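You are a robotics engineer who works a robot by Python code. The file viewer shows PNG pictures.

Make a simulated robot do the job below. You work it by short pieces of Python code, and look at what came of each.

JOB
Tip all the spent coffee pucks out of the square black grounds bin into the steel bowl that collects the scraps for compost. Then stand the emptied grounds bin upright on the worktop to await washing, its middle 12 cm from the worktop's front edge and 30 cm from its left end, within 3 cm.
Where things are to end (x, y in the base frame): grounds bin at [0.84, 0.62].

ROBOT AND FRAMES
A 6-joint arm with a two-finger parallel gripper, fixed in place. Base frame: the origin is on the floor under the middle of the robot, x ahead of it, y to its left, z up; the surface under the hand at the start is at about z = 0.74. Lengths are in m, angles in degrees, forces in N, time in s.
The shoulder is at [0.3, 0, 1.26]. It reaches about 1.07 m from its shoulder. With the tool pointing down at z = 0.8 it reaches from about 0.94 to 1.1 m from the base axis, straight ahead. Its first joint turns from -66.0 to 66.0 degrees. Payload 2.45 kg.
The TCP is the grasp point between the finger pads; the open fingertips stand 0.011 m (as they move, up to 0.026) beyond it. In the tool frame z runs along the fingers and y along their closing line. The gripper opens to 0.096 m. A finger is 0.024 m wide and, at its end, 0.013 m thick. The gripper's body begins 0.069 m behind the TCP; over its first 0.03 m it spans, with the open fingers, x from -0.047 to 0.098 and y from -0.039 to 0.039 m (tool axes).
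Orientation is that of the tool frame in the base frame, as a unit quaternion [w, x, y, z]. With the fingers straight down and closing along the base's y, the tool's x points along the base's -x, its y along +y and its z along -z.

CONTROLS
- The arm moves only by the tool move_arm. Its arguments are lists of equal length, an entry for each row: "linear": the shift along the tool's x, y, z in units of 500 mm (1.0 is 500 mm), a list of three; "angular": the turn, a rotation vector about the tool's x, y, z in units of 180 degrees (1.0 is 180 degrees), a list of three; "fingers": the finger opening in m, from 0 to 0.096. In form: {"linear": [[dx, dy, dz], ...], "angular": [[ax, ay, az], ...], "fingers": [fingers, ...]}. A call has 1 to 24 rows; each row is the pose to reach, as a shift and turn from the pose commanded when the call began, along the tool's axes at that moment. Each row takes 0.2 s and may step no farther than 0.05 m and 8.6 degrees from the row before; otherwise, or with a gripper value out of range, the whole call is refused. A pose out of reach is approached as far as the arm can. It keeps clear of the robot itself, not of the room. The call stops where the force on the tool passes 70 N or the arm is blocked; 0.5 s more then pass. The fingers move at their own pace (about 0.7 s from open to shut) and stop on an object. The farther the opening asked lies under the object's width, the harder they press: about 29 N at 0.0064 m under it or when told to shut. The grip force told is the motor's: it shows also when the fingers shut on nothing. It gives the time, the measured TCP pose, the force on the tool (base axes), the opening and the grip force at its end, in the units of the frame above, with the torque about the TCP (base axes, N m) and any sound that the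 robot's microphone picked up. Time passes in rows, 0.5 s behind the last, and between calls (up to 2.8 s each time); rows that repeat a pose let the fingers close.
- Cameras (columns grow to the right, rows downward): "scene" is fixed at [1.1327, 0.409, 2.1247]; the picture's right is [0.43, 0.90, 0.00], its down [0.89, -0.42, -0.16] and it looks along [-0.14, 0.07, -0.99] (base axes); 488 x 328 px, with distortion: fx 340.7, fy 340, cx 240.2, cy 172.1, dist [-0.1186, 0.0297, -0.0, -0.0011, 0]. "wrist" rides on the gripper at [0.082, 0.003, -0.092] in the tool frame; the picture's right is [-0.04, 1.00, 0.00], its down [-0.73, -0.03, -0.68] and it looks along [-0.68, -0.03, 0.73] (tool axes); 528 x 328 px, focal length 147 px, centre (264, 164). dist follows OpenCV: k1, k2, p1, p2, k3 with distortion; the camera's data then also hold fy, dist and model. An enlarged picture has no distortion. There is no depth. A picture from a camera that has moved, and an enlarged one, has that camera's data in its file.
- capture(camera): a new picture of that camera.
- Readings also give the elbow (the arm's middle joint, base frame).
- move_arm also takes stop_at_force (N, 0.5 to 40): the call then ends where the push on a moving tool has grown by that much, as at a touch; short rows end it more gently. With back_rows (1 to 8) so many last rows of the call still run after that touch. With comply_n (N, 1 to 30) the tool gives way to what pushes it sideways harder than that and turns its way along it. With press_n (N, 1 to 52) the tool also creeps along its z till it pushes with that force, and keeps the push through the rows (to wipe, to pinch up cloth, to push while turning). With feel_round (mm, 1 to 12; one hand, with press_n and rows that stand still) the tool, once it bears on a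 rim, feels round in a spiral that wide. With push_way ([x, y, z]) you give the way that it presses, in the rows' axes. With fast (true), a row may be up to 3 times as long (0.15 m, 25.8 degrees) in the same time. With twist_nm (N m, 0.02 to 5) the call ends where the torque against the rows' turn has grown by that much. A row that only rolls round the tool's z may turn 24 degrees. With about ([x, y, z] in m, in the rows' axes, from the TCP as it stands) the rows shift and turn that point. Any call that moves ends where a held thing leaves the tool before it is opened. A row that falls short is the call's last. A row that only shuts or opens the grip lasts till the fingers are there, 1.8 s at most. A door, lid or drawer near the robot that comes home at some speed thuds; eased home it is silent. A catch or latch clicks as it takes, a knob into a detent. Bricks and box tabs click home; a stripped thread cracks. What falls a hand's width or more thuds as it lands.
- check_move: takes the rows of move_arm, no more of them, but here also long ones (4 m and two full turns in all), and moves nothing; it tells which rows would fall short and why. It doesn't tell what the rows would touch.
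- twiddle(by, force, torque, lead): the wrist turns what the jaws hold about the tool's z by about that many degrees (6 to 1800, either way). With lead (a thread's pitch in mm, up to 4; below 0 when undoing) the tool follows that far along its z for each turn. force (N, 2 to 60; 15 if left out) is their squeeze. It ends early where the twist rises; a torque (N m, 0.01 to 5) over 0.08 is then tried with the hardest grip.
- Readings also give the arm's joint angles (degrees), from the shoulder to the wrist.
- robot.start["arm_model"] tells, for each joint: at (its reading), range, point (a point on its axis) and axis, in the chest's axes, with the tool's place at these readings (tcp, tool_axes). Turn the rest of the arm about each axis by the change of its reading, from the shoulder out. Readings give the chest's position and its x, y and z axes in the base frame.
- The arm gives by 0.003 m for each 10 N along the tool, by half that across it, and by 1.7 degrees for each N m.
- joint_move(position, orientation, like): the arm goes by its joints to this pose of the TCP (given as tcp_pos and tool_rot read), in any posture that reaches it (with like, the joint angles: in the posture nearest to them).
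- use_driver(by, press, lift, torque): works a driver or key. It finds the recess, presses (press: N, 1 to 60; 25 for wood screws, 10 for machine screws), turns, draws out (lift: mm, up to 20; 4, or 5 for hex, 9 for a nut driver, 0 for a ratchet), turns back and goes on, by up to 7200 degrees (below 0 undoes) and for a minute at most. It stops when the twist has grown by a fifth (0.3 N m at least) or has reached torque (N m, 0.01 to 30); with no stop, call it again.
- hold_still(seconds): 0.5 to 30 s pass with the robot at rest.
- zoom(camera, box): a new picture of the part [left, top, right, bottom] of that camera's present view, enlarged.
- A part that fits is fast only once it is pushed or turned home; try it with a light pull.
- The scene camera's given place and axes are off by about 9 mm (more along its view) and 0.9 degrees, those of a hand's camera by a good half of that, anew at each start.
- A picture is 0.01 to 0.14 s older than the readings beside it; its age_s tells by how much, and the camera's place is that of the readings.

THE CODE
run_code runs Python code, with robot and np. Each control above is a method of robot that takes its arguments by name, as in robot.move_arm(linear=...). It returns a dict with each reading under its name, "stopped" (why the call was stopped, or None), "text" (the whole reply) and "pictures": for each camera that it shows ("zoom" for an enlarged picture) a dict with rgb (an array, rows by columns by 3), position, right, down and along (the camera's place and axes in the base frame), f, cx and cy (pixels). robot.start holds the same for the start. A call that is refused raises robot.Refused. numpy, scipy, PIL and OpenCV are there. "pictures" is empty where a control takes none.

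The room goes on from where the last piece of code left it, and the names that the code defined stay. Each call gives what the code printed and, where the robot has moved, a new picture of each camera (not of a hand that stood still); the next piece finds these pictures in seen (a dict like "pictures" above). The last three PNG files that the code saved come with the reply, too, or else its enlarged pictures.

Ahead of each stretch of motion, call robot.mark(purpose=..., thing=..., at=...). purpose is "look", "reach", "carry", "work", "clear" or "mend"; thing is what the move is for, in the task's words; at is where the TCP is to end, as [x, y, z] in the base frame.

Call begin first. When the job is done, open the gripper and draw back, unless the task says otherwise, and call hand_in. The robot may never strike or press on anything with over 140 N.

Request:
begin()

```text
The code runs in /workdir/runs/start0.
clock: 0.0
tcp_pos: [1.0248, 0.0134, 0.8833]
tool_rot: [-0.001, 0.0, 1.0, 0.0]
ft_force: [0.2, -0.4, 0.2]
torque: [0.0, -0.04, -0.02]
grip_width: 0.0963
gripper_force: 0.1
joint angles: [-1.0, 45.6, 0.0, 69.5, 0.0, -115.0, 1.0]
elbow: [0.6468, 0.0066, 0.9794]
chest position: [0.3017, 0.0003, 1.2589]
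chest axes: [[1.0, 0.0, -0.0021], [0.0, 1.0, -0.0001], [0.0021, 0.0001, 1.0]]
at 0 s; pictures: scene, wrist
```

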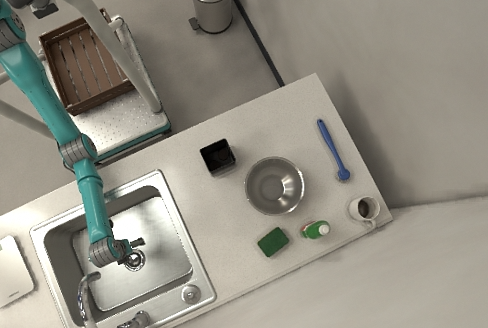

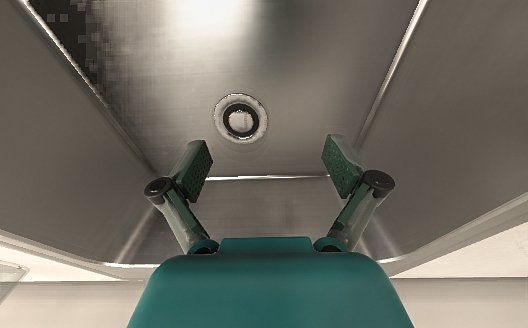

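```python
print(robot.start.keys())
for k,v in robot.start.items():
    if k not in('pictures','text'): print(k,v)
for k,v in robot.start['pictures'].items():
    print(k,{a:b for a,b in v.items() if a!='rgb'})
from PIL import Image
z=robot.zoom(camera='scene',box=[180,120,320,225])
print(z['text'])
p=z['pictures']['zoom']
print({a:b for a,b in p.items() if a!='rgb'},p['rgb'].shape)
Image.fromarray(p['rgb']).save('z1.png')
z2=robot.zoom(camera='scene',box=[190,130,246,186])
p2=z2['pictures']['zoom']
print({a:b for a,b in p2.items() if a!='rgb'},p2['rgb'].shape)
Image.fromarray(p2['rgb']).save('z2.png')
Image.fromarray(robot.start['pictures']['scene']['rgb']).resize((1464,984),Image.LANCZOS).save('s0.png')
```

```text
dict_keys(['stopped', 'text', 'clock', 'tcp_pos', 'tool_rot', 'ft_force', 'torque', 'grip_width', 'gripper_force', 'joint angles', 'elbow', 'chest position', 'chest axes', 'pictures', 'arm_model'])
stopped None
clock 0.0
tcp_pos [1.0248, 0.0134, 0.8833]
tool_rot [-0.001, 0.0, 1.0, 0.0]
ft_force [0.2, -0.4, 0.2]
torque [0.0, -0.04, -0.02]
grip_width 0.0963
gripper_force 0.1
joint angles [-1.0, 45.6, 0.0, 69.5, 0.0, -115.0, 1.0]
elbow [0.6468, 0.0066, 0.9794]
chest position [0.3017, 0.0003, 1.2589]
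chest axes [[1.0, 0.0, -0.0021], [0.0, 1.0, -0.0001], [0.0021, 0.0001, 1.0]]
arm_model {'at': [-1.01, 45.57, 0.0, 69.48, 0.0, -114.99, 1.01], 'range': [[-64.0, 64.0], [-84.0, 124.0], [0.0, 0.0], [2.0, 147.0], [-164.0, 164.0], [-115.0, 115.0], [-172.0, 172.0]], 'point': [[-0.0028, -0.0002, 0.101], [-0.0026, -0.0002, 0.001], [0.093, 0.0015, -0.0923], [0.3446, 0.006, -0.2806], [0.4764, 0.0083, -0.264], [0.7193, 0.0126, -0.1499], [0.7196, 0.0126, -0.2199]], 'axis': [[0.0021, 0.0001, -1.0], [0.0176, -0.9998, -0.0001], [0.0, 0.0, 0.0], [0.0176, -0.9998, -0.0001], [0.9049, 0.0159, 0.4253], [0.0176, -0.9998, -0.0001], [0.0031, 0.0001, -1.0]], 'slides': [False, False, False, False, False, False, False], 'tcp': [0.72, 0.0126, -0.3715], 'tool_axes': [[-1.0, 0.0, -0.0031], [0.0, 1.0, 0.0001], [0.0031, 0.0001, -1.0]]}
scene {'position': array([1.1327, 0.409 , 2.1247]), 'right': array([0.4299, 0.9029, 0.    ]), 'down': array([ 0.8912, -0.4243, -0.1605]), 'along': array([-0.1449,  0.069 , -0.987 ]), 'f': 340.7, 'cx': 240.2, 'cy': 172.1, 'fy': 340.0, 'dist': array([-0.1186,  0.0297, -0.    , -0.0011,  0.    ]), 'model': 'radial', 'age_s': 0.068}
wrist {'position': array([0.942 , 0.015 , 0.9761]), 'right': array([ 4.100e-02,  9.992e-01, -2.000e-04]), 'down': array([ 0.7345, -0.03  ,  0.6779]), 'along': array([ 0.6773, -0.028 , -0.7352]), 'f': 147.0, 'cx': 264.0, 'cy': 164.0, 'age_s': 0.046}
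3.08 times; it has an f, cx and cy of its own
{'position': array([1.1327, 0.409 , 2.1247]), 'right': array([0.4299, 0.9029, 0.    ]), 'down': array([ 0.8912, -0.4243, -0.1605]), 'along': array([-0.1449,  0.069 , -0.987 ]), 'f': 1049.6, 'cx': 213.0, 'cy': 162.4, 'age_s': 0.068} (327, 488, 3)
{'position': array([1.1327, 0.409 , 2.1247]), 'right': array([0.4299, 0.9029, 0.    ]), 'down': array([ 0.8912, -0.4243, -0.1605]), 'along': array([-0.1449,  0.069 , -0.987 ]), 'f': 1979.3, 'cx': 373.4, 'cy': 246.1, 'age_s': 0.068} (327, 488, 3)
at 0 s; pictures: z1.png, z2.png, s0.png
```

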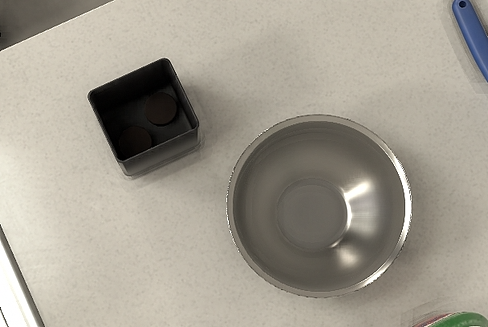

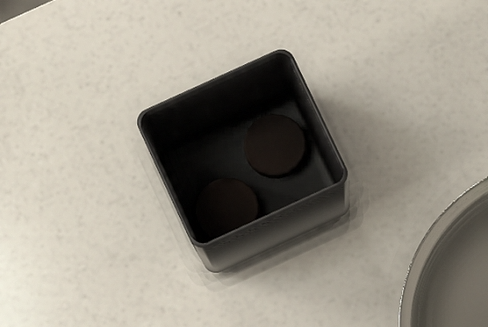

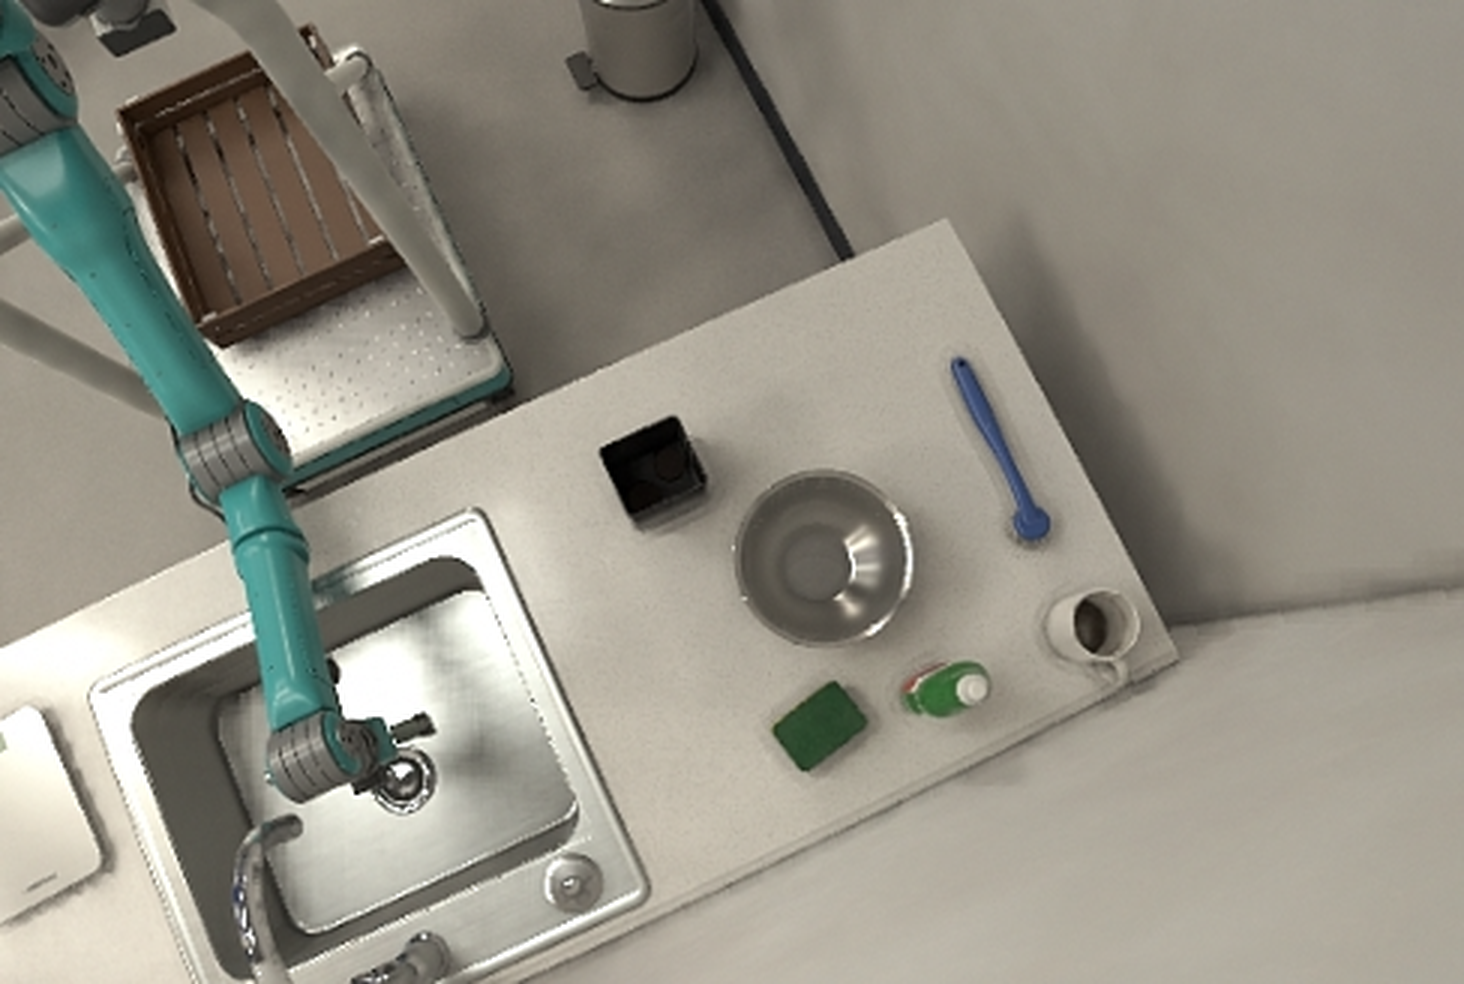

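```python
import cv2
from scipy.spatial.transform import Rotation as Rot
np.set_printoptions(precision=4,suppress=True)
S0=robot.start['pictures']['scene']
def ray(p,u,v):
    if 'dist' in p and p['dist'] is not None:
        K=np.array([[p['f'],0,p['cx']],[0,p.get('fy',p['f']),p['cy']],[0,0,1]])
        x,y=cv2.undistortPoints(np.array([[[u,v]]],float),K,np.array(p['dist'],float))[0,0]
    else:
        x=(u-p['cx'])/p['f'];y=(v-p['cy'])/p['f']
    return np.array(p['along'])+x*np.array(p['right'])+y*np.array(p['down'])
def atz(p,u,v,z):
    d=ray(p,u,v);o=np.array(p['position']);return o+d*(z-o[2])/d[2]
def proj(p,X):
    d=np.array(X)-p['position'];c=np.array([d@p['right'],d@p['down'],d@p['along']])
    x,y=c[0]/c[2],c[1]/c[2]
    if 'dist' in p and p['dist'] is not None:
        k1,k2,p1,p2,k3=p['dist'];r=x*x+y*y;s=1+k1*r+k2*r*r+k3*r**3
        x,y=x*s+2*p1*x*y+p2*(r+2*x*x),y*s+p1*(r+2*y*y)+2*p2*x*y
    return np.array([p['cx']+p['f']*x,p['cy']+p.get('fy',p['f'])*y])
for zz in [0.74,0.85,0.88,0.9,0.92,0.95]:
    print(zz,[atz(S0,u/3-1/3,v/3-1/3,zz)[:2] for u,v in [(946,218),(1178,657),(520,403),(0,652),(630,925)]])
def zoomto(box,name,scale=2,gam=1.0,cam='scene'):
    p=robot.zoom(camera=cam,box=box)['pictures']['zoom']
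    im=(255*(p['rgb']/255.)**gam).astype(np.uint8)
    Image.fromarray(im).resize((im.shape[1]*scale,im.shape[0]*scale),Image.BICUBIC).save(name)
    return p
pb=zoomto([190,130,246,186],'zb.png',3,0.5)
pf=zoomto([50,200,190,328],'zf.png',2)
pw=zoomto([235,145,315,225],'zw.png',3)
```

```text
0.74 [array([0.6686, 0.9947]), array([1.3767, 0.9902]), array([0.6603, 0.3201]), array([ 0.664 , -0.5043]), array([1.3685, 0.1638])]
0.85 [array([0.7055, 0.9482]), array([1.3573, 0.9441]), array([0.6978, 0.3271]), array([ 0.7013, -0.4318]), array([1.3498, 0.1833])]
0.88 [array([0.7155, 0.9355]), array([1.352 , 0.9315]), array([0.708 , 0.3291]), array([ 0.7114, -0.412 ]), array([1.3447, 0.1886])]
0.9 [array([0.7222, 0.9271]), array([1.3485, 0.9231]), array([0.7148, 0.3303]), array([ 0.7182, -0.3988]), array([1.3413, 0.1922])]
0.92 [array([0.729 , 0.9186]), array([1.345 , 0.9147]), array([0.7217, 0.3316]), array([ 0.7249, -0.3856]), array([1.3379, 0.1957])]
0.95 [array([0.739 , 0.9059]), array([1.3397, 0.9021]), array([0.7319, 0.3335]), array([ 0.7351, -0.3658]), array([1.3327, 0.201 ])]
at 0 s; pictures: zb.png, zf.png, zw.png
```

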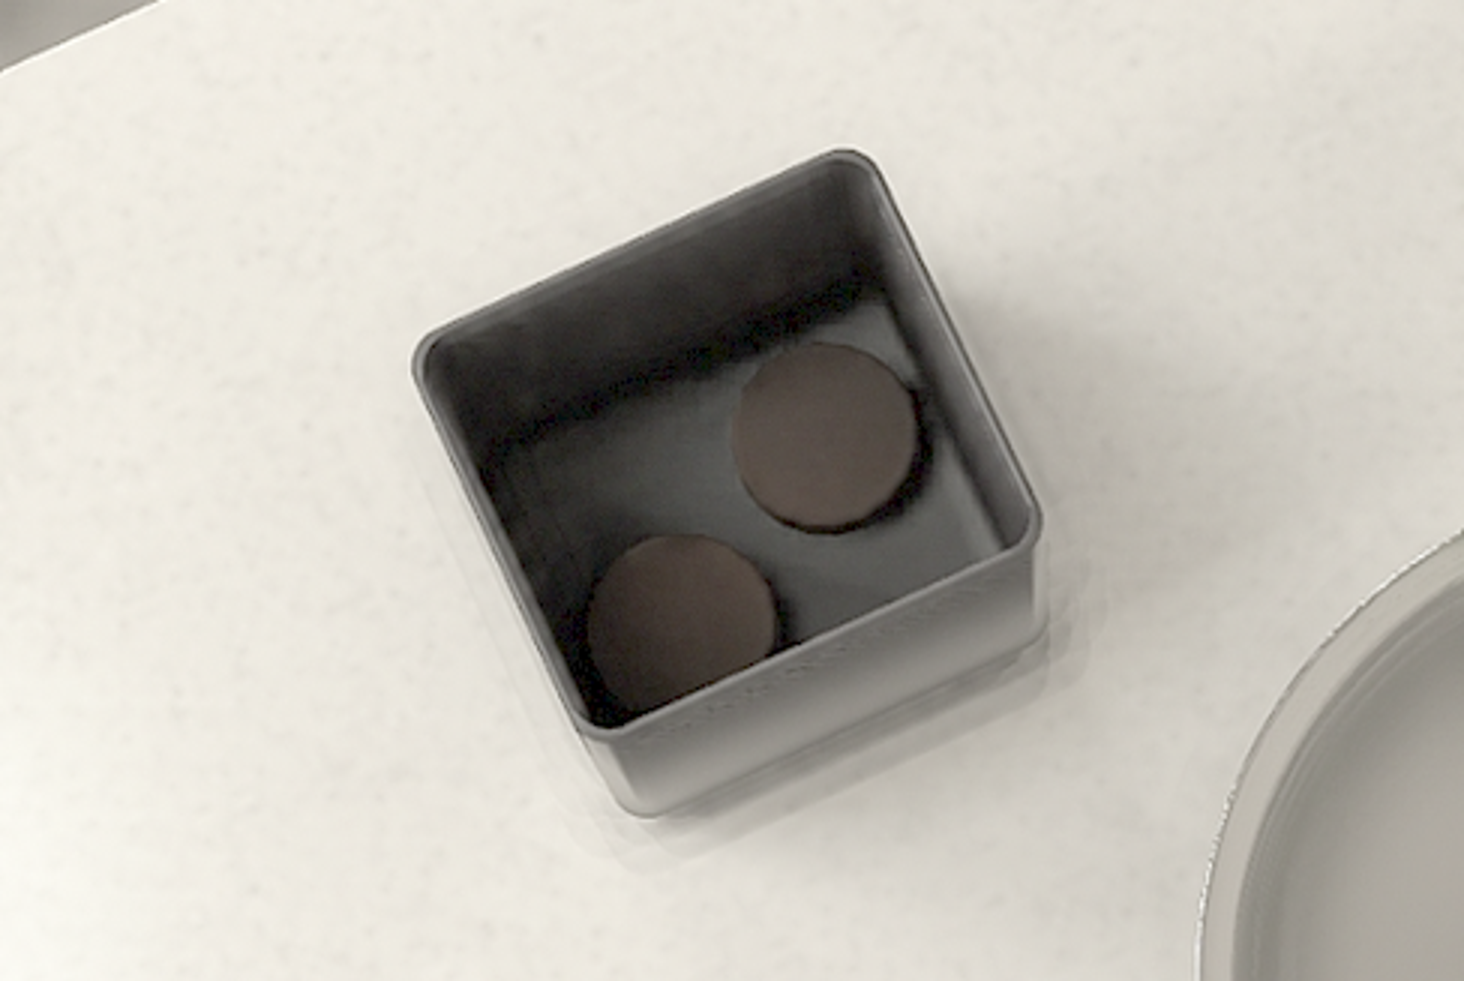

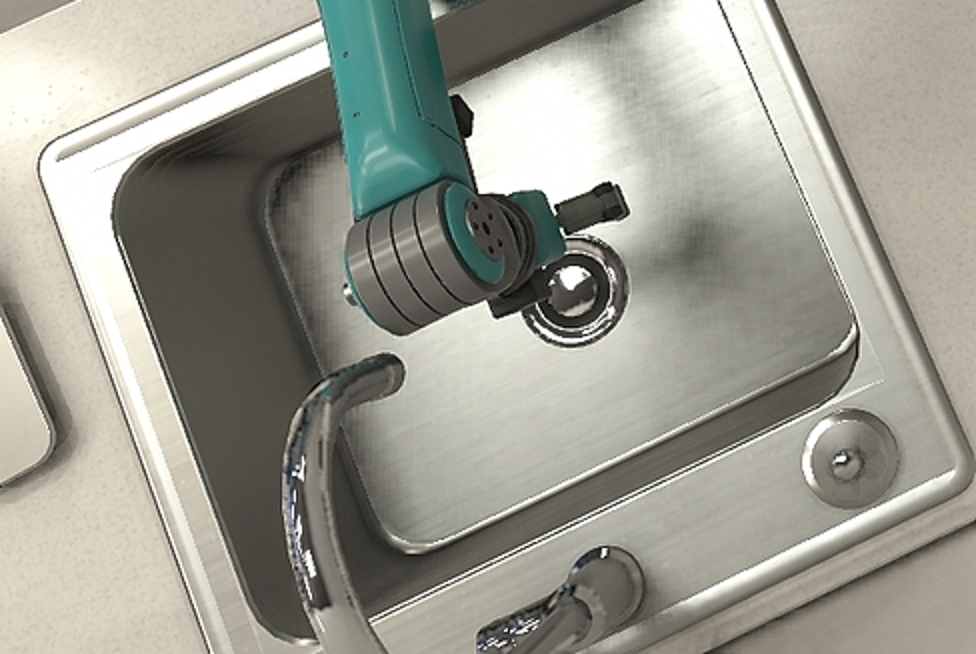

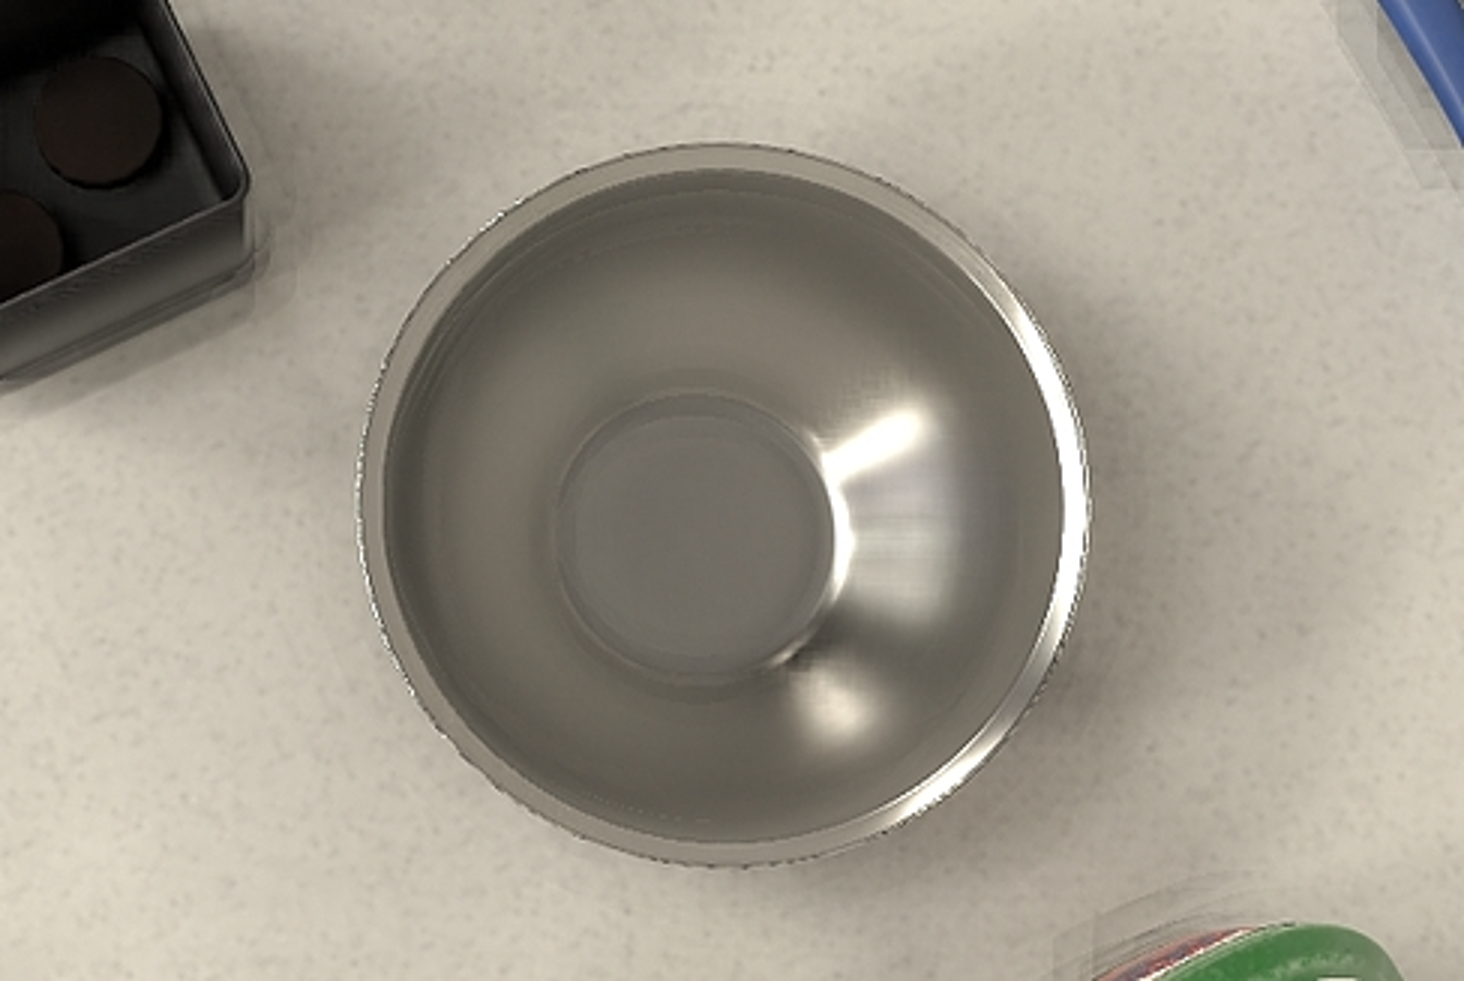

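```python
def zp(u,v,s=3): return ((u+.5)/s-.5,(v+.5)/s-.5)
cs=[(404,353),(866,135),(1052,540),(596,753)]
for h in [0.98,1.0,1.02]:
    P=np.array([atz(pb,*zp(*c),h) for c in cs])
    print(h,P[:,:2].round(4).tolist(),P.mean(0),[np.linalg.norm(P[i]-P[(i+1)%4]).round(4) for i in range(4)])
for h in [0.9,0.91]:
    print([atz(pb,*zp(*c),h) for c in [(636,828),(1060,640)]])
for h in [0.91,0.92]:
    print('puck',[atz(pb,*zp(*c),h) for c in [(735,435),(917,435),(590,625),(775,625)]])
rim=[(355,500),(1092,510),(720,142),(730,867)]
for h in [0.96,0.98,1.0]:
    P=np.array([atz(pw,*zp(*c),h) for c in rim]);print(h,P.mean(0),np.linalg.norm(P[0]-P[1]),np.linalg.norm(P[2]-P[3]))
P=np.array([atz(pw,*zp(*c),0.905) for c in [(555,540),(845,540),(698,395),(700,683)]]);print(P.mean(0),np.linalg.norm(P[0]-P[1]))
for n,c,h in [('sponge',(820,727),0.93),('bottle top',(972,688),1.1),('bottle base',(925,693),0.92),('brush h',(960,365),0.92),('brush head',(1032,523),0.94),('mug',(1105,622),1.0),('tap',(292,825),1.15),('tap',(292,825),1.1)]:
    print(n,atz(S0,*zp(*c),h))
```

```text
0.98 [[0.834, 0.3944], [0.8331, 0.4955], [0.923, 0.4938], [0.923, 0.3953]] [0.8783 0.4448 0.98  ] [np.float64(0.1011), np.float64(0.0899), np.float64(0.0985), np.float64(0.089)]
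1.0 [[0.8392, 0.3947], [0.8383, 0.494], [0.9267, 0.4923], [0.9267, 0.3955]] [0.8827 0.4441 1.    ] [np.float64(0.0994), np.float64(0.0884), np.float64(0.0968), np.float64(0.0874)]
1.02 [[0.8445, 0.3949], [0.8435, 0.4925], [0.9303, 0.4908], [0.9303, 0.3958]] [0.8872 0.4435 1.02  ] [np.float64(0.0976), np.float64(0.0868), np.float64(0.0951), np.float64(0.0859)]
[array([0.9263, 0.3952, 0.9   ]), array([0.9284, 0.4921, 0.9   ])]
[array([0.928 , 0.3954, 0.91  ]), array([0.93  , 0.4914, 0.91  ])]
puck [array([0.8615, 0.4487, 0.91  ]), array([0.8778, 0.4831, 0.91  ]), array([0.8852, 0.4045, 0.91  ]), array([0.9017, 0.4393, 0.91  ])]
puck [array([0.8637, 0.4484, 0.92  ]), array([0.8799, 0.4825, 0.92  ]), array([0.8872, 0.4046, 0.92  ]), array([0.9036, 0.439 , 0.92  ])]
0.96 [1.0564 0.5766 0.96  ] 0.20857888077861472 0.20655868278387976
0.98 [1.0578 0.5737 0.98  ] 0.2049972051406202 0.20301169758968593
1.0 [1.0591 0.5708 1.    ] 0.2014155295026255 0.19946471239549182
[1.0596 0.573  0.905 ] 0.08584257599419613
sponge [1.2277 0.4895 0.93  ]
bottle top [1.2463 0.6322 1.1   ]
bottle base [1.247  0.6186 0.92  ]
brush h [0.91   0.8415 0.92  ]
brush head [1.1234 0.8217 0.94  ]
mug [1.259  0.8235 1.    ]
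tap [ 1.0821 -0.0178  1.15  ]
tap [ 1.0795 -0.0397  1.1   ]
at 0 s; pictures: none, as the robot has not moved
```

```python
from scipy.optimize import least_squares
AM=robot.start['arm_model'];CP=np.array(robot.start['chest position']);CA=np.array(robot.start['chest axes']).T
q0=np.array(AM['at']);PT=np.array(AM['point']);AX=np.array(AM['axis']);RG=np.array(AM['range'])
JI=[0,1,3,4,5,6]
def fk(q):
    R=np.eye(3);t=np.zeros(3);pts=[]
    for j in JI:
        pts.append(CP+CA@(R@PT[j]+t))
        a=AX[j]/np.linalg.norm(AX[j]);r=Rot.from_rotvec(a*np.radians(q[j]-q0[j])).as_matrix()
        t=t+R@(PT[j]-r@PT[j]);R=R@r
    return CP+CA@(R@np.array(AM['tcp'])+t),CA@R@np.array(AM['tool_axes']).T,np.array(pts)
print(fk(q0))
def ik(p,R,qi):
    def f(x):
        q=np.zeros(7);q[JI]=x;pp,RR,_=fk(q)
        return np.r_[(pp-p)*10,Rot.from_matrix(RR@R.T).as_rotvec()]
    s=least_squares(f,np.clip(np.array(qi)[JI],RG[JI,0]+1e-3,RG[JI,1]-1e-3),bounds=(RG[JI,0],RG[JI,1]))
    q=np.zeros(7);q[JI]=s.x;return q,np.linalg.norm(s.fun)
def Rg(phi,up=False):
    c,s=np.cos(np.radians(phi)),np.sin(np.radians(phi))
    z=np.array([0,c,-s]);x=np.array([0,s,c])*(1 if up else -1)
    return np.c_[x,np.cross(z,x),z]
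for up in (False,True):
    q,e=ik(np.array([0.883,0.413,0.975]),Rg(35,up),q0);print(up,q.round(0),e,fk(q)[2][[2,4]])
W0=robot.start['pictures']['wrist']
pz=zoomto([120,110,410,290],'w0.png',3,0.7,'wrist');print({a:b for a,b in pz.items() if a!='rgb'})
pa=zoomto([78,218,150,274],'za.png',3,0.7)
pz2=zoomto([0,220,170,328],'w1.png',2,1,'wrist')
```

```text
(array([1.0209, 0.0129, 0.8859]), array([[-1.   ,  0.   ,  0.001],
       [-0.   ,  1.   ,  0.   ],
       [-0.001,  0.   , -1.   ]]), array([[0.2991, 0.0001, 1.3599],
       [0.2991, 0.0001, 1.2599],
       [0.6457, 0.0063, 0.9776],
       [0.7775, 0.0086, 0.9939],
       [1.0207, 0.0129, 1.1075],
       [1.0208, 0.0129, 1.0375]]))
False [-22.  34.   0.  91.  50. -94. -50.] 2.3086032960481515e-14 [[0.5594 0.1033 0.9113]
 [0.8829 0.2315 1.1021]]
True [-22.  33.   0.  91.  50. -94. 130.] 3.5190140619252277e-15 [[0.5593 0.1032 0.9113]
 [0.8829 0.2314 1.102 ]]
{'position': array([0.942 , 0.015 , 0.9761]), 'right': array([ 0.041 ,  0.9992, -0.0002]), 'down': array([ 0.7345, -0.03  ,  0.6779]), 'along': array([ 0.6773, -0.028 , -0.7352]), 'f': 267.7, 'cx': 262.2, 'cy': 98.5, 'age_s': 0.046}
at 0 s; pictures: w0.png, za.png, w1.png
```

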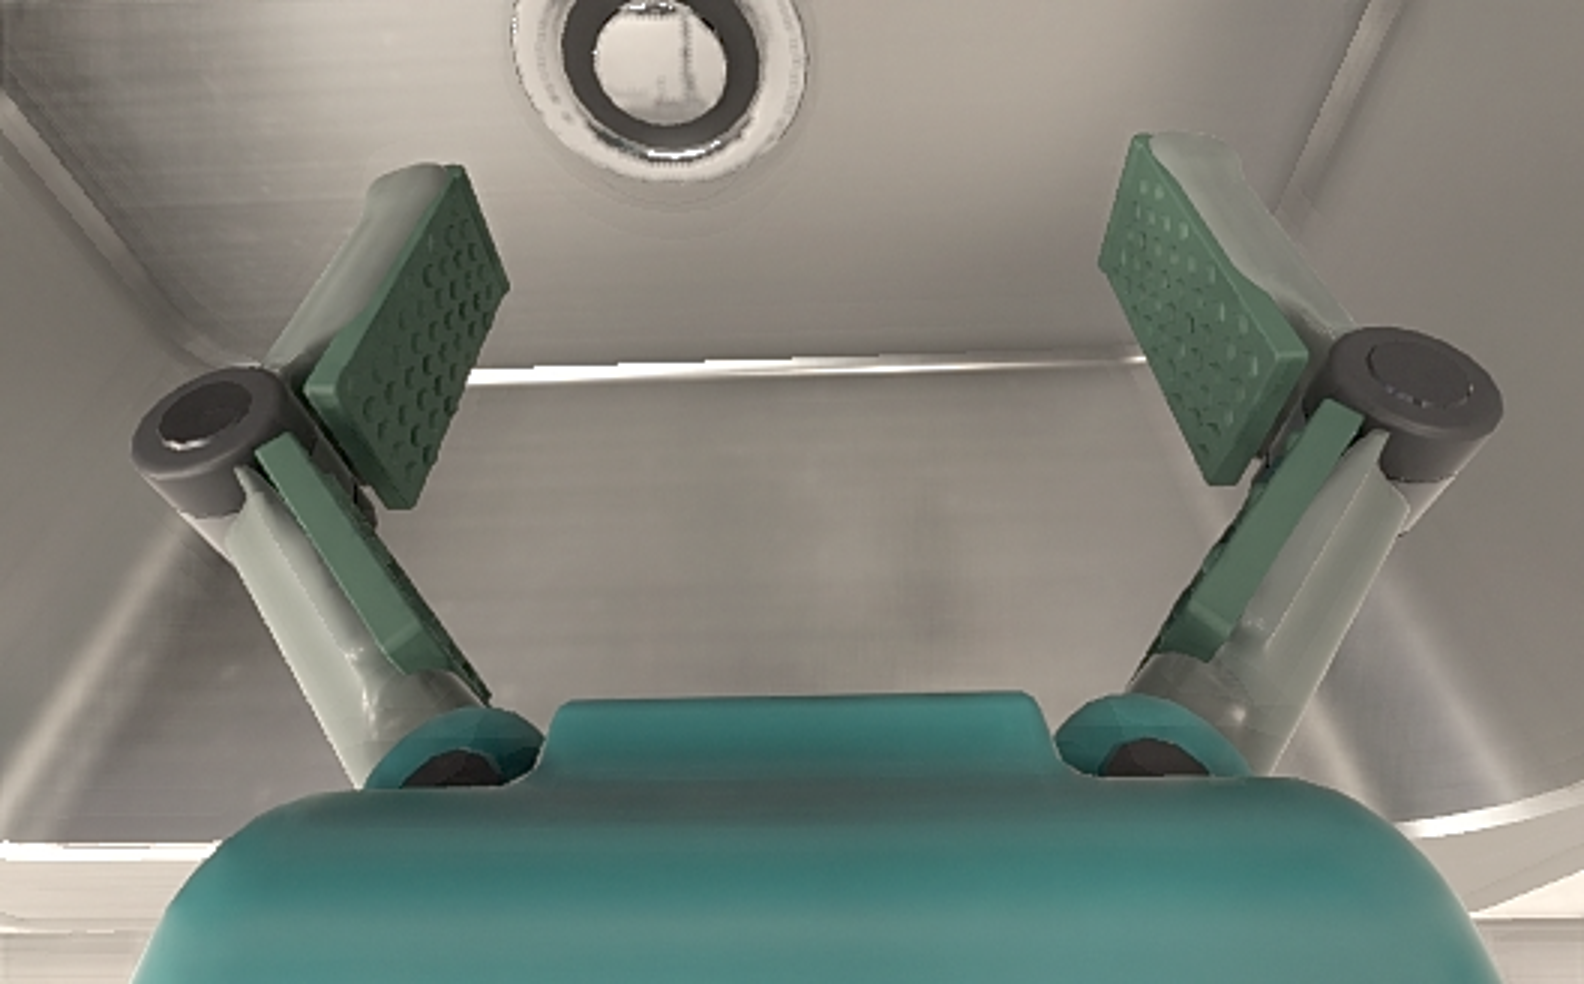

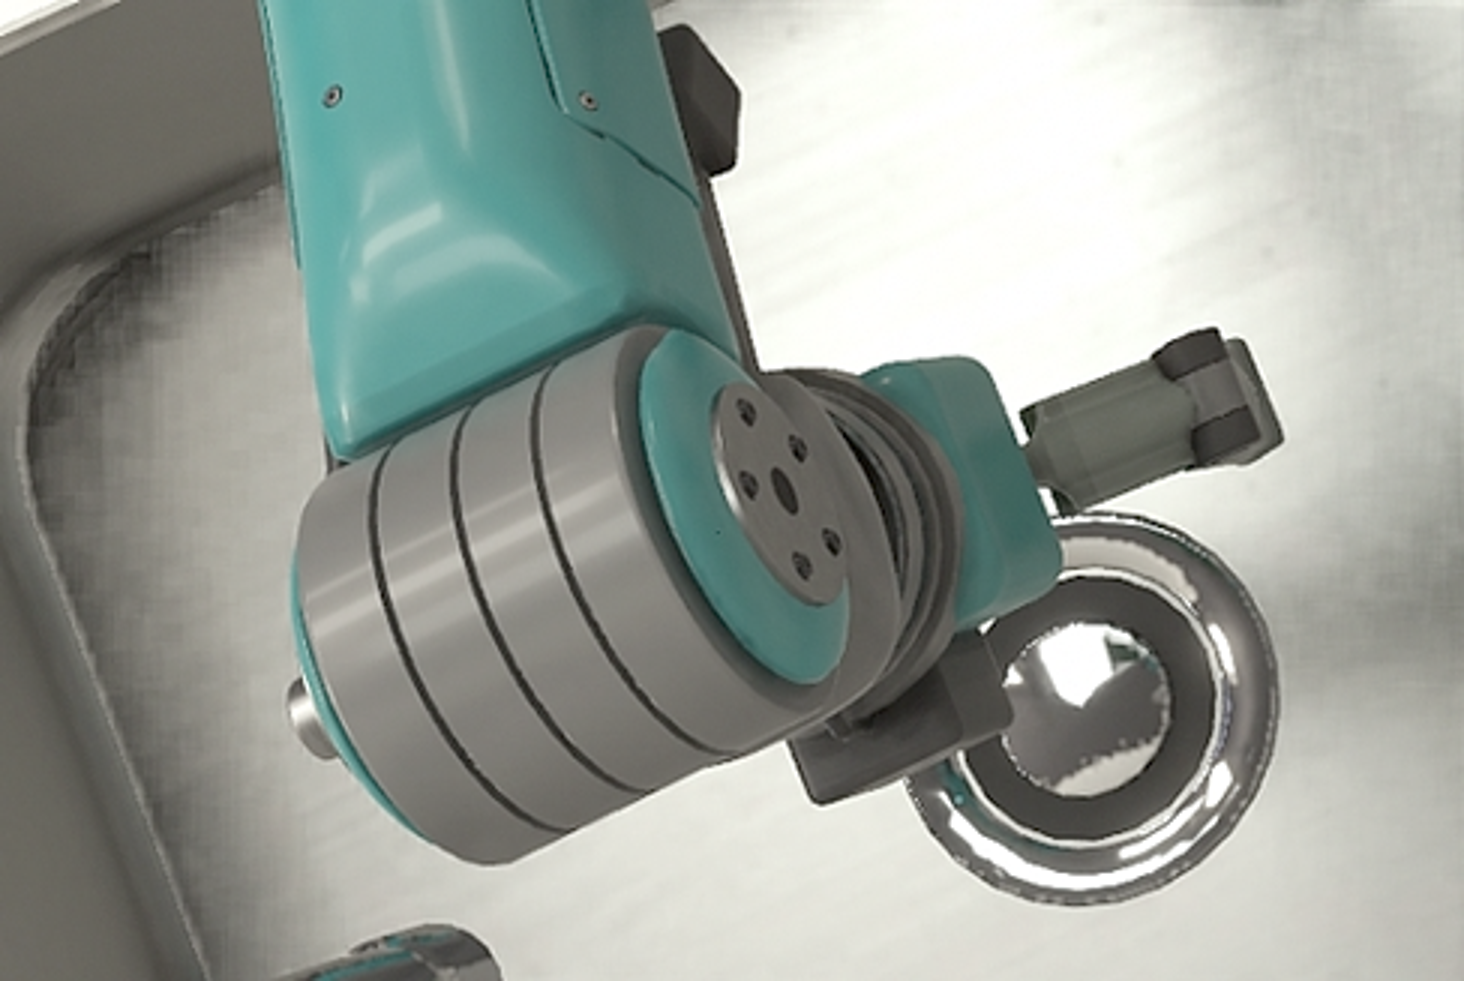

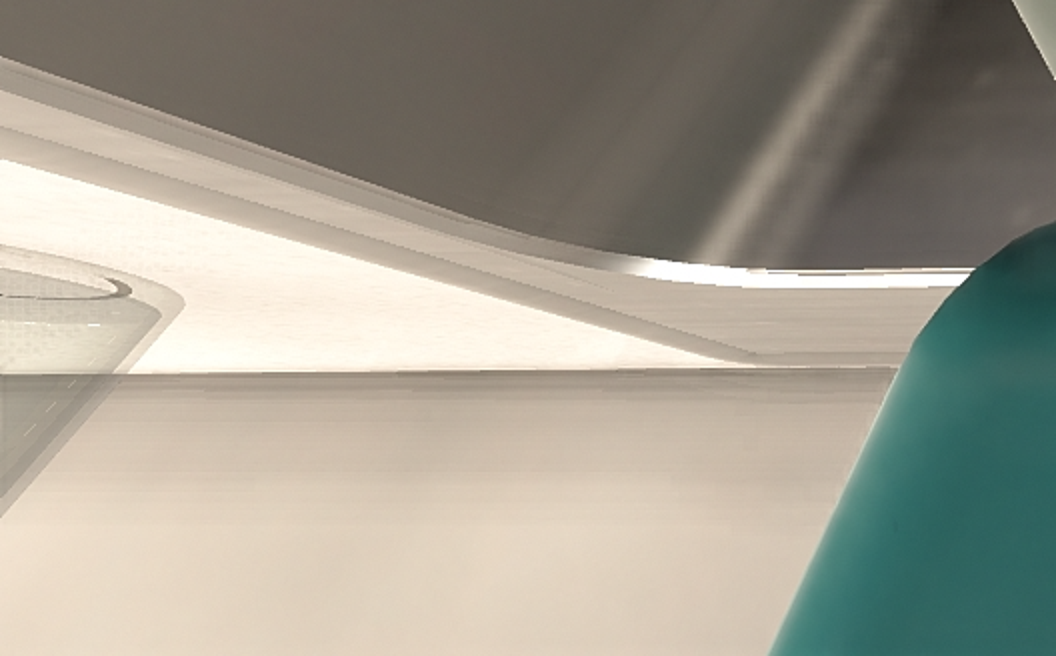

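```python
def qR(q): return Rot.from_quat([q[1],q[2],q[3],q[0]]).as_matrix()
Rs=qR(robot.start['tool_rot']);ps=np.array(robot.start['tcp_pos'])
def totool(p,R,t):
    o=dict(p);o['position']=R.T@(p['position']-t)
    for k in('right','down','along'):o[k]=R.T@p[k]
    return o
pt=totool(pz,Rs,ps);print(pt['position'],pt['right'],pt['down'],pt['along'])
L=[(462,166),(509,287),(332,392),(415,507),(288,435)];Rr=[(1133,136),(1098,265),(1275,360),(1207,484),(1325,400)]
for a,b in zip(L,Rr):
    da,db=ray(pt,*zp(*a)),ray(pt,*zp(*b))
    oa=[]
    for d,y in((da,-0.048),(db,0.048)):
        oa.append(pt['position']+d*(y-pt['position'][1])/d[1])
    # symmetric solve
    da/=da@pt['along'];db/=db@pt['along']
    s=0.096/(db-da)[1]
    print(oa, pt['position']+s*da,pt['position']+s*db)
# drain
print('drain wrist',atz(W0,241,119,0.74),'scene',atz(pa,*zp(1090,708),0.74))
for zz in (0.9,0.91,0.92): print(atz(pz2,*zp(400,371,2),zz))
```

```text
[ 0.083   0.0016 -0.0926] [-0.041   0.9992  0.0001] [-0.7331 -0.03   -0.6794] [-0.6788 -0.028   0.7338]
[array([ 0.0201, -0.048 ,  0.0051]), array([0.0204, 0.048 , 0.0063])] [ 0.0206 -0.0476  0.0043] [0.0198 0.0484 0.0072]
[array([-0.0039, -0.048 ,  0.0057]), array([-0.003 ,  0.048 ,  0.0056])] [-0.0028 -0.0474  0.0044] [-0.0041  0.0486  0.0069]
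[array([ 0.0214, -0.048 , -0.0385]), array([ 0.0216,  0.048 , -0.0378])] [ 0.0223 -0.0473 -0.0393] [ 0.0207  0.0487 -0.037 ]
[array([-0.0016, -0.048 , -0.0374]), array([-0.0001,  0.048 , -0.0378])] [ 0.0001 -0.047  -0.0385] [-0.0018  0.049  -0.0366]
[array([ 0.0239, -0.048 , -0.0459]), array([ 0.0246,  0.048 , -0.0455])] [ 0.025  -0.0471 -0.0468] [ 0.0235  0.0489 -0.0446]
drain wrist [ 1.0537 -0.0289  0.74  ] scene [ 1.0686 -0.0328  0.74  ]
[ 1.4119 -0.5299  0.9   ]
[ 1.3501 -0.4583  0.91  ]
[ 1.2884 -0.3867  0.92  ]
at 0 s; pictures: none, as the robot has not moved
```

```python
def Rx(a):return Rot.from_euler('x',a,degrees=True).as_matrix()
def Ry(a):return Rot.from_euler('y',a,degrees=True).as_matrix()
def Rz(a):return Rot.from_euler('z',a,degrees=True).as_matrix()
ZT=0.907;BC=np.array([1.058,0.574]);BR=0.104;BZ=0.99
def boxpts(lo,hi,n=5):
    g=np.stack(np.meshgrid(*[np.linspace(a,b,n) for a,b in zip(lo,hi)]),-1).reshape(-1,3);return g
ang=np.linspace(0,2*np.pi,16,endpoint=False)
HAND=np.vstack([boxpts([-.047,-.039,-.135],[.047,.039,-.069]),boxpts([.047,-.025,-.115],[.1,.025,-.069]),
  boxpts([-.014,-.072,-.05],[.014,-.048,-.03],3),boxpts([-.014,.048,-.05],[.014,.072,-.03],3),boxpts([-.012,-.061,-.03],[.012,-.048,.012],3),boxpts([-.012,.048,-.03],[.012,.061,.012],3)]+
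  [np.c_[.045*np.cos(ang),.045*np.sin(ang),np.full(16,z)] for z in(-.15,-.17,-.19,-.22)])
def bowl_clear(P):
    r=np.linalg.norm(P[:,:2]-BC,axis=1)
    prof=np.array([[0,ZT],[.043,ZT+.003],[.065,ZT+.015],[.082,ZT+.035],[.092,ZT+.06],[.097,BZ],[BR,BZ]])
    prof=np.vstack([np.linspace(prof[i],prof[i+1],6) for i in range(len(prof)-1)])
    return np.min(np.linalg.norm(np.c_[r,P[:,2]][:,None]-prof[None],axis=2))
def arm_clear(q):
    pts=fk(q)[2];seg=np.linspace(pts[2],pts[4],20);seg=np.vstack([seg,np.linspace(pts[1],pts[2],10)])
    d=np.hypot(np.maximum(0.72-seg[:,0],0),np.maximum(seg[:,2]-ZT,0));return d.min()-0.045
phi=35;dg=0.02;hg=0.03
BW,BL,BH=0.088,0.098,0.10
BIN=boxpts([-BW/2,-dg,hg-BH],[BW/2,BL-dg,hg])
qg,_=ik(np.array([0.883,0.415,0.975]),Rg(phi),q0)
for sg in(1,-1):
  for az in(30,45,60,75,90):
    for pit in(10,25):
        q=qg;ok=0;cl=[];qs=[]
        for th in (0,30,60,90,115,140):
            Rb=Rz(az-90)@Rx(-pit*min(1,th/90))@Ry(sg*th)
            lip=np.array([sg*BW/2,BL/2-dg+0.015,hg])
            tgt=np.r_[BC,1.025+max(0,90-th)/90*0.08]-sg*0.03*(Rz(az-90)@[1,0,0])
            p=tgt-Rb@lip;R=Rb@Rg(phi)
            q,e=ik(p,R,q);ok=max(ok,e);qs.append(q[[3,4,5,6]].round(0).tolist())
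            H=p+HAND@R.T
            cl.append((bowl_clear(H),bowl_clear(p+BIN@Rb.T),H[:,2].min()-ZT,arm_clear(q)))
        print(sg,az,pit,round(ok,3),np.min(cl,0).round(3),qs[0],qs[3],qs[-1])
```

```text
1 30 10 0.0 [0.007 0.006 0.069 0.03 ] [67.0, -13.0, -68.0, 14.0] [67.0, 48.0, -44.0, 53.0] [64.0, 97.0, -18.0, 47.0]
1 30 25 0.0 [0.035 0.009 0.114 0.06 ] [67.0, -13.0, -68.0, 14.0] [61.0, 39.0, -56.0, 67.0] [67.0, 45.0, -25.0, 103.0]
1 45 10 0.0 [0.007 0.006 0.069 0.038] [74.0, 4.0, -70.0, -4.0] [60.0, 65.0, -57.0, 36.0] [57.0, 102.0, -37.0, 47.0]
1 45 25 0.0 [0.035 0.009 0.114 0.065] [74.0, 4.0, -70.0, -4.0] [53.0, 55.0, -66.0, 51.0] [61.0, 71.0, -39.0, 80.0]
1 60 10 0.0 [0.007 0.006 0.069 0.067] [75.0, 21.0, -74.0, -21.0] [45.0, 77.0, -72.0, 22.0] [41.0, 107.0, -57.0, 43.0]
1 60 25 0.0 [0.035 0.009 0.114 0.096] [75.0, 21.0, -74.0, -21.0] [37.0, 65.0, -76.0, 34.0] [46.0, 86.0, -56.0, 66.0]
1 75 10 0.104 [0.007 0.006 0.069 0.075] [70.0, 35.0, -80.0, -37.0] [11.0, 82.0, -82.0, 2.0] [11.0, 109.0, -73.0, 34.0]
1 75 25 0.104 [0.035 0.009 0.114 0.103] [70.0, 35.0, -80.0, -37.0] [11.0, 69.0, -81.0, 16.0] [11.0, 95.0, -70.0, 47.0]
1 90 10 0.345 [0.007 0.006 0.069 0.089] [59.0, 47.0, -86.0, -53.0] [11.0, 79.0, -86.0, 0.0] [11.0, 105.0, -75.0, 40.0]
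1 90 25 0.331 [0.035 0.009 0.114 0.119] [59.0, 47.0, -86.0, -53.0] [11.0, 68.0, -86.0, 10.0] [11.0, 92.0, -73.0, 49.0]
-1 30 10 0.0 [0.007 0.006 0.069 0.048] [74.0, -3.0, -70.0, 3.0] [60.0, -65.0, -57.0, -37.0] [58.0, -102.0, -36.0, -47.0]
-1 30 25 0.0 [0.035 0.009 0.114 0.085] [74.0, -3.0, -70.0, 3.0] [54.0, -54.0, -65.0, -52.0] [61.0, -70.0, -39.0, -81.0]
-1 45 10 0.0 [0.007 0.006 0.069 0.036] [67.0, 14.0, -68.0, -15.0] [67.0, -47.0, -44.0, -54.0] [64.0, -97.0, -17.0, -47.0]
-1 45 25 0.0 [0.035 0.009 0.114 0.069] [67.0, 14.0, -68.0, -15.0] [61.0, -38.0, -55.0, -68.0] [68.0, -43.0, -25.0, -105.0]
-1 60 10 0.0 [0.007 0.006 0.069 0.03 ] [52.0, 30.0, -67.0, -34.0] [68.0, -19.0, -34.0, -78.0] [65.0, -65.0, 3.0, -73.0]
-1 60 25 0.0 [0.035 0.009 0.114 0.061] [52.0, 30.0, -67.0, -34.0] [63.0, -18.0, -48.0, -88.0] [68.0, 10.0, -19.0, -154.0]
-1 75 10 0.231 [0.007 0.006 0.069 0.044] [11.0, 47.0, -61.0, -64.0] [63.0, 17.0, -31.0, -111.0] [67.0, 40.0, -14.0, -172.0]
-1 75 25 0.139 [0.035 0.009 0.114 0.067] [11.0, 47.0, -61.0, -64.0] [59.0, 6.0, -44.0, -111.0] [66.0, 33.0, -27.0, -172.0]
-1 90 10 0.418 [0.007 0.006 0.069 0.057] [11.0, 51.0, -57.0, -74.0] [51.0, 50.0, -36.0, -144.0] [66.0, 48.0, -27.0, -172.0]
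-1 90 25 0.348 [0.035 0.009 0.114 0.079] [11.0, 51.0, -57.0, -74.0] [49.0, 31.0, -45.0, -137.0] [64.0, 40.0, -37.0, -172.0]
at 0 s; pictures: none, as the robot has not moved
```

```python
state={'p':ps.copy(),'R':Rs.copy(),'q':np.array(robot.start['joint angles'])}
def rows(poses,fing):
    p0,R0=state['p'],state['R']
    lin=[(R0.T@(p-p0)/0.5).tolist() for p,R in poses]
    an=[(Rot.from_matrix(R0.T@R).as_rotvec()/np.pi).tolist() for p,R in poses]
    f=list(fing) if hasattr(fing,'__len__') else [fing]*len(poses)
    return dict(linear=lin,angular=an,fingers=f)
def steps(poses):
    P=[(state['p'],state['R'])]+list(poses)
    return np.array([[np.linalg.norm(b[0]-a[0]),np.degrees(Rot.from_matrix(a[1].T@b[1]).magnitude())] for a,b in zip(P,P[1:])])
def go(poses,fing,**k):
    r=robot.move_arm(**rows(poses,fing),**k)
    print(r['text'])
    if r['stopped']: state['p']=np.array(r['tcp_pos']);state['R']=qR(r['tool_rot'])
    else: state['p'],state['R']=poses[-1]
    state['q']=np.array(r['joint angles']);state['r']=r
    return r
def ease(n,a=0.25):
    t=np.linspace(0,1,1001);v=np.minimum(1,np.minimum(t,1-t)/a);s=np.cumsum(v);s/=s[-1]
    return np.interp(np.arange(1,n+1)/n,t,s)
Rgr=Rg(35);pg=np.array([0.883,0.415,0.975]);ppre=pg-0.085*Rgr[:,2]
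qpre,e=ik(ppre,Rgr,qg);print(qpre,e)
off=ps-fk(q0)[0]
poses=[]
for s in ease(18):
    q=q0+(qpre-q0)*s
    p,R,pts=fk(q);p=p+off*(1-s)+np.array([0,0,0.025])*np.sin(np.pi*s)
    if s>0.9999:p,R=ppre,Rgr
    q,e=ik(p-off*(1-s),R,q);pts=fk(q)[2]
    H=p+HAND@R.T
    out=(H[:,1]>0.15)|(H[:,0]<0.82)
    print(round(s,2),p,pts[4],q.round(0),round(e,4),'lowest',H[:,2].min().round(3),'over rim',H[out,2].min().round(3) if out.any() else None,'arm',arm_clear(q).round(3))
    poses.append((p,R))
print(steps(poses).max(0))
print(robot.check_move(**rows(poses,0.096))['text'])
print([atz(S0,*zp(*c),0.91) for c in [(470,565),(585,830),(135,705),(480,508),(650,895)]])
```

```text
[ -15.6597   34.5223    0.       97.6307   53.9758 -102.7676  -47.0491] 4.475587048377919e-15
0.01 [1.0249 0.0165 0.8844] [1.0199 0.0144 1.1085] [  -1.   46.    0.   70.    0. -115.    1.] 0.0 lowest 0.872 over rim None arm 0.046
0.03 [1.025  0.0258 0.8876] [1.0174 0.0189 1.1116] [  -1.   45.    0.   71.    2. -115.   -1.] 0.0 lowest 0.874 over rim None arm 0.046
0.07 [1.0248 0.0413 0.8933] [1.0132 0.0264 1.1166] [  -2.   45.    0.   72.    4. -115.   -3.] 0.0 lowest 0.877 over rim None arm 0.046
0.13 [1.0237 0.0631 0.9016] [1.0071 0.0366 1.1235] [  -3.   45.    0.   74.    7. -114.   -5.] 0.0 lowest 0.882 over rim None arm 0.046
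0.2 [1.0209 0.0901 0.9125] [0.9991 0.0492 1.1317] [  -4.   44.    0.   76.   11. -114.   -8.] 0.0 lowest 0.89 over rim 0.912 arm 0.046
0.28 [1.0165 0.1178 0.9241] [0.9903 0.0617 1.1392] [  -5.   44.    0.   78.   15. -114.  -12.] 0.0 lowest 0.899 over rim 0.919 arm 0.046
0.35 [1.0103 0.1451 0.9357] [0.9811 0.074  1.1456] [  -6.   43.    0.   80.   19. -113.  -15.] 0.0 lowest 0.908 over rim 0.932 arm 0.046
0.43 [1.0024 0.172  0.9471] [0.9714 0.0858 1.1509] [  -7.   42.    0.   82.   23. -112.  -18.] 0.0 lowest 0.918 over rim 0.943 arm 0.046
0.5 [0.9927 0.1982 0.9583] [0.9613 0.0973 1.1548] [  -8.   42.    0.   85.   27. -111.  -22.] 0.0 lowest 0.928 over rim 0.928 arm 0.046
0.57 [0.9813 0.2235 0.9689] [0.9508 0.1084 1.1573] [  -9.   41.    0.   87.   31. -110.  -25.] 0.0 lowest 0.939 over rim 0.939 arm 0.046
0.65 [0.9681 0.2479 0.9792] [0.9399 0.1191 1.1585] [ -11.   40.    0.   89.   35. -109.  -29.] 0.0 lowest 0.95 over rim 0.95 arm 0.047
0.72 [0.9532 0.2711 0.9889] [0.9285 0.1294 1.1585] [ -12.   39.    0.   91.   39. -108.  -32.] 0.0 lowest 0.961 over rim 0.961 arm 0.047
0.8 [0.9366 0.2931 0.9984] [0.9168 0.1392 1.1574] [ -13.   38.    0.   92.   43. -106.  -36.] 0.0 lowest 0.972 over rim 0.972 arm 0.047
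0.87 [0.9189 0.313  1.0074] [0.9051 0.1484 1.1555] [ -14.   37.    0.   94.   47. -105.  -40.] 0.0 lowest 0.977 over rim 0.977 arm 0.048
0.93 [0.9037 0.3278 1.0145] [0.8955 0.1553 1.1536] [ -15.   36.    0.   96.   50. -104.  -43.] 0.0 lowest 0.979 over rim 0.979 arm 0.049
0.97 [0.8924 0.3378 1.0196] [0.8885 0.1601 1.1521] [ -15.   35.    0.   97.   52. -103.  -45.] 0.0 lowest 0.98 over rim 0.98 arm 0.05
0.99 [0.8853 0.3435 1.0227] [0.8843 0.1629 1.1512] [ -16.   35.    0.   97.   54. -103.  -47.] 0.0 lowest 0.981 over rim 0.981 arm 0.051
1.0 [0.883  0.3454 1.0238] [0.8829 0.1639 1.1509] [ -16.   35.    0.   98.   54. -103.  -47.] 0.0 lowest 0.981 over rim 0.981 arm 0.051
[0.0303 7.644 ]
every row is in reach
[array([0.8769, 0.1956, 0.91  ]), array([1.2191, 0.1924, 0.91  ]), array([ 0.8571, -0.2501,  0.91  ]), array([0.818 , 0.2342, 0.91  ]), array([1.3184, 0.2293, 0.91  ])]
at 0 s; pictures: scene, wrist
```

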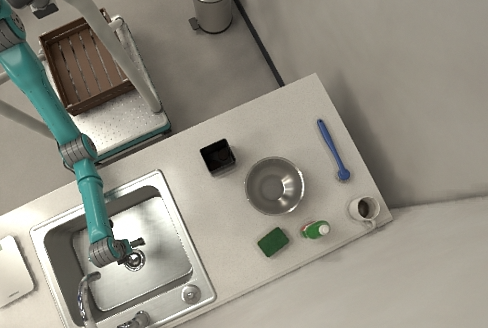

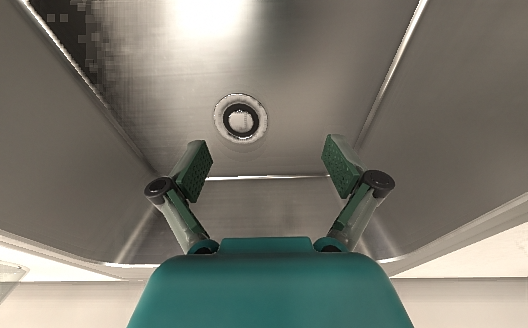

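```python
poses=[];worst=0
for s in ease(18):
    q=q0+(qpre-q0)*s
    p,R,pts=fk(q);p=p+off*(1-s)+np.array([0,0,0.045])*np.sin(np.pi*s)
    if s>0.9999:p,R=ppre,Rgr
    q,e=ik(p-off*(1-s),R,q);worst=max(worst,e)
    H=p+HAND@R.T;out=(H[:,1]>0.17)|(H[:,0]<0.84)
    print(round(s,2),q[5].round(1),round(e,4),H[out,2].min().round(3) if out.any() else None)
    poses.append((p,R))
c=robot.check_move(**rows(poses,0.096))['text'];print(c,steps(poses).max(0))
if 'every row is in reach' in c:
    robot.mark(purpose='reach',thing='grounds bin',at=ppre.tolist())
    r=go(poses,0.096)
```

```text
0.01 -115.0 0.0004 None
0.03 -115.0 0.0025 None
0.07 -115.0 0.0053 None
0.13 -115.0 0.0074 None
0.2 -115.0 0.0066 None
0.28 -115.0 0.0008 0.937
0.35 -114.6 0.0 0.949
0.43 -113.9 0.0 0.963
0.5 -113.0 0.0 0.956
0.57 -111.8 0.0 0.958
0.65 -110.5 0.0 0.968
0.72 -109.0 0.0 0.976
0.8 -107.3 0.0 0.984
0.87 -105.7 0.0 0.985
0.93 -104.4 0.0 0.983
0.97 -103.5 0.0 0.982
0.99 -102.9 0.0 0.982
1.0 -102.8 0.0 0.981
every row is in reach [0.0317 7.644 ]
clock: 4.7
tcp_pos: [0.8819, 0.3467, 1.0262]
tool_rot: [0.327, -0.627, 0.627, 0.326]
ft_force: [0.9, 0.0, -0.4]
torque: [-0.01, 0.0, -0.01]
grip_width: 0.0963
gripper_force: 0.1
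joint angles: [-15.8, 34.4, 0.0, 98.7, 54.0, -103.0, -46.3]
elbow: [0.5741, 0.0775, 0.9127]
joints allow a turn about the tool's z of: [210.0, -120.0]
chest position: [0.3015, 0.0007, 1.2589]
chest axes: [[1.0, 0.0, -0.0019], [0.0, 1.0, -0.0004], [0.0019, 0.0004, 1.0]]
at 5 s; pictures: scene, wrist
```

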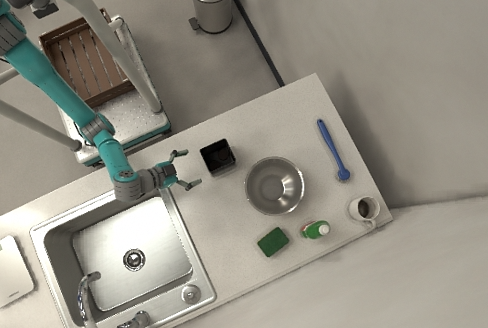

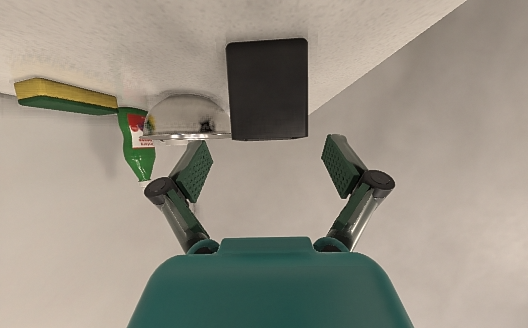

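```python
pA=zoomto([130,20,350,160],'a.png',3,0.7,'wrist')
pB=zoomto([165,130,245,196],'b.png',3,0.7)
print({a:b for a,b in pA.items() if a!='rgb'})
```

```text
{'position': array([0.8776, 0.2238, 1.012 ]), 'right': array([-0.9992,  0.0244,  0.0315]), 'down': array([ 0.0279, -0.1362,  0.9903]), 'along': array([0.0284, 0.9904, 0.1354]), 'f': 344.4, 'cx': 320.2, 'cy': 337.4, 'age_s': 0.044}
at 5 s; pictures: a.png, b.png
```

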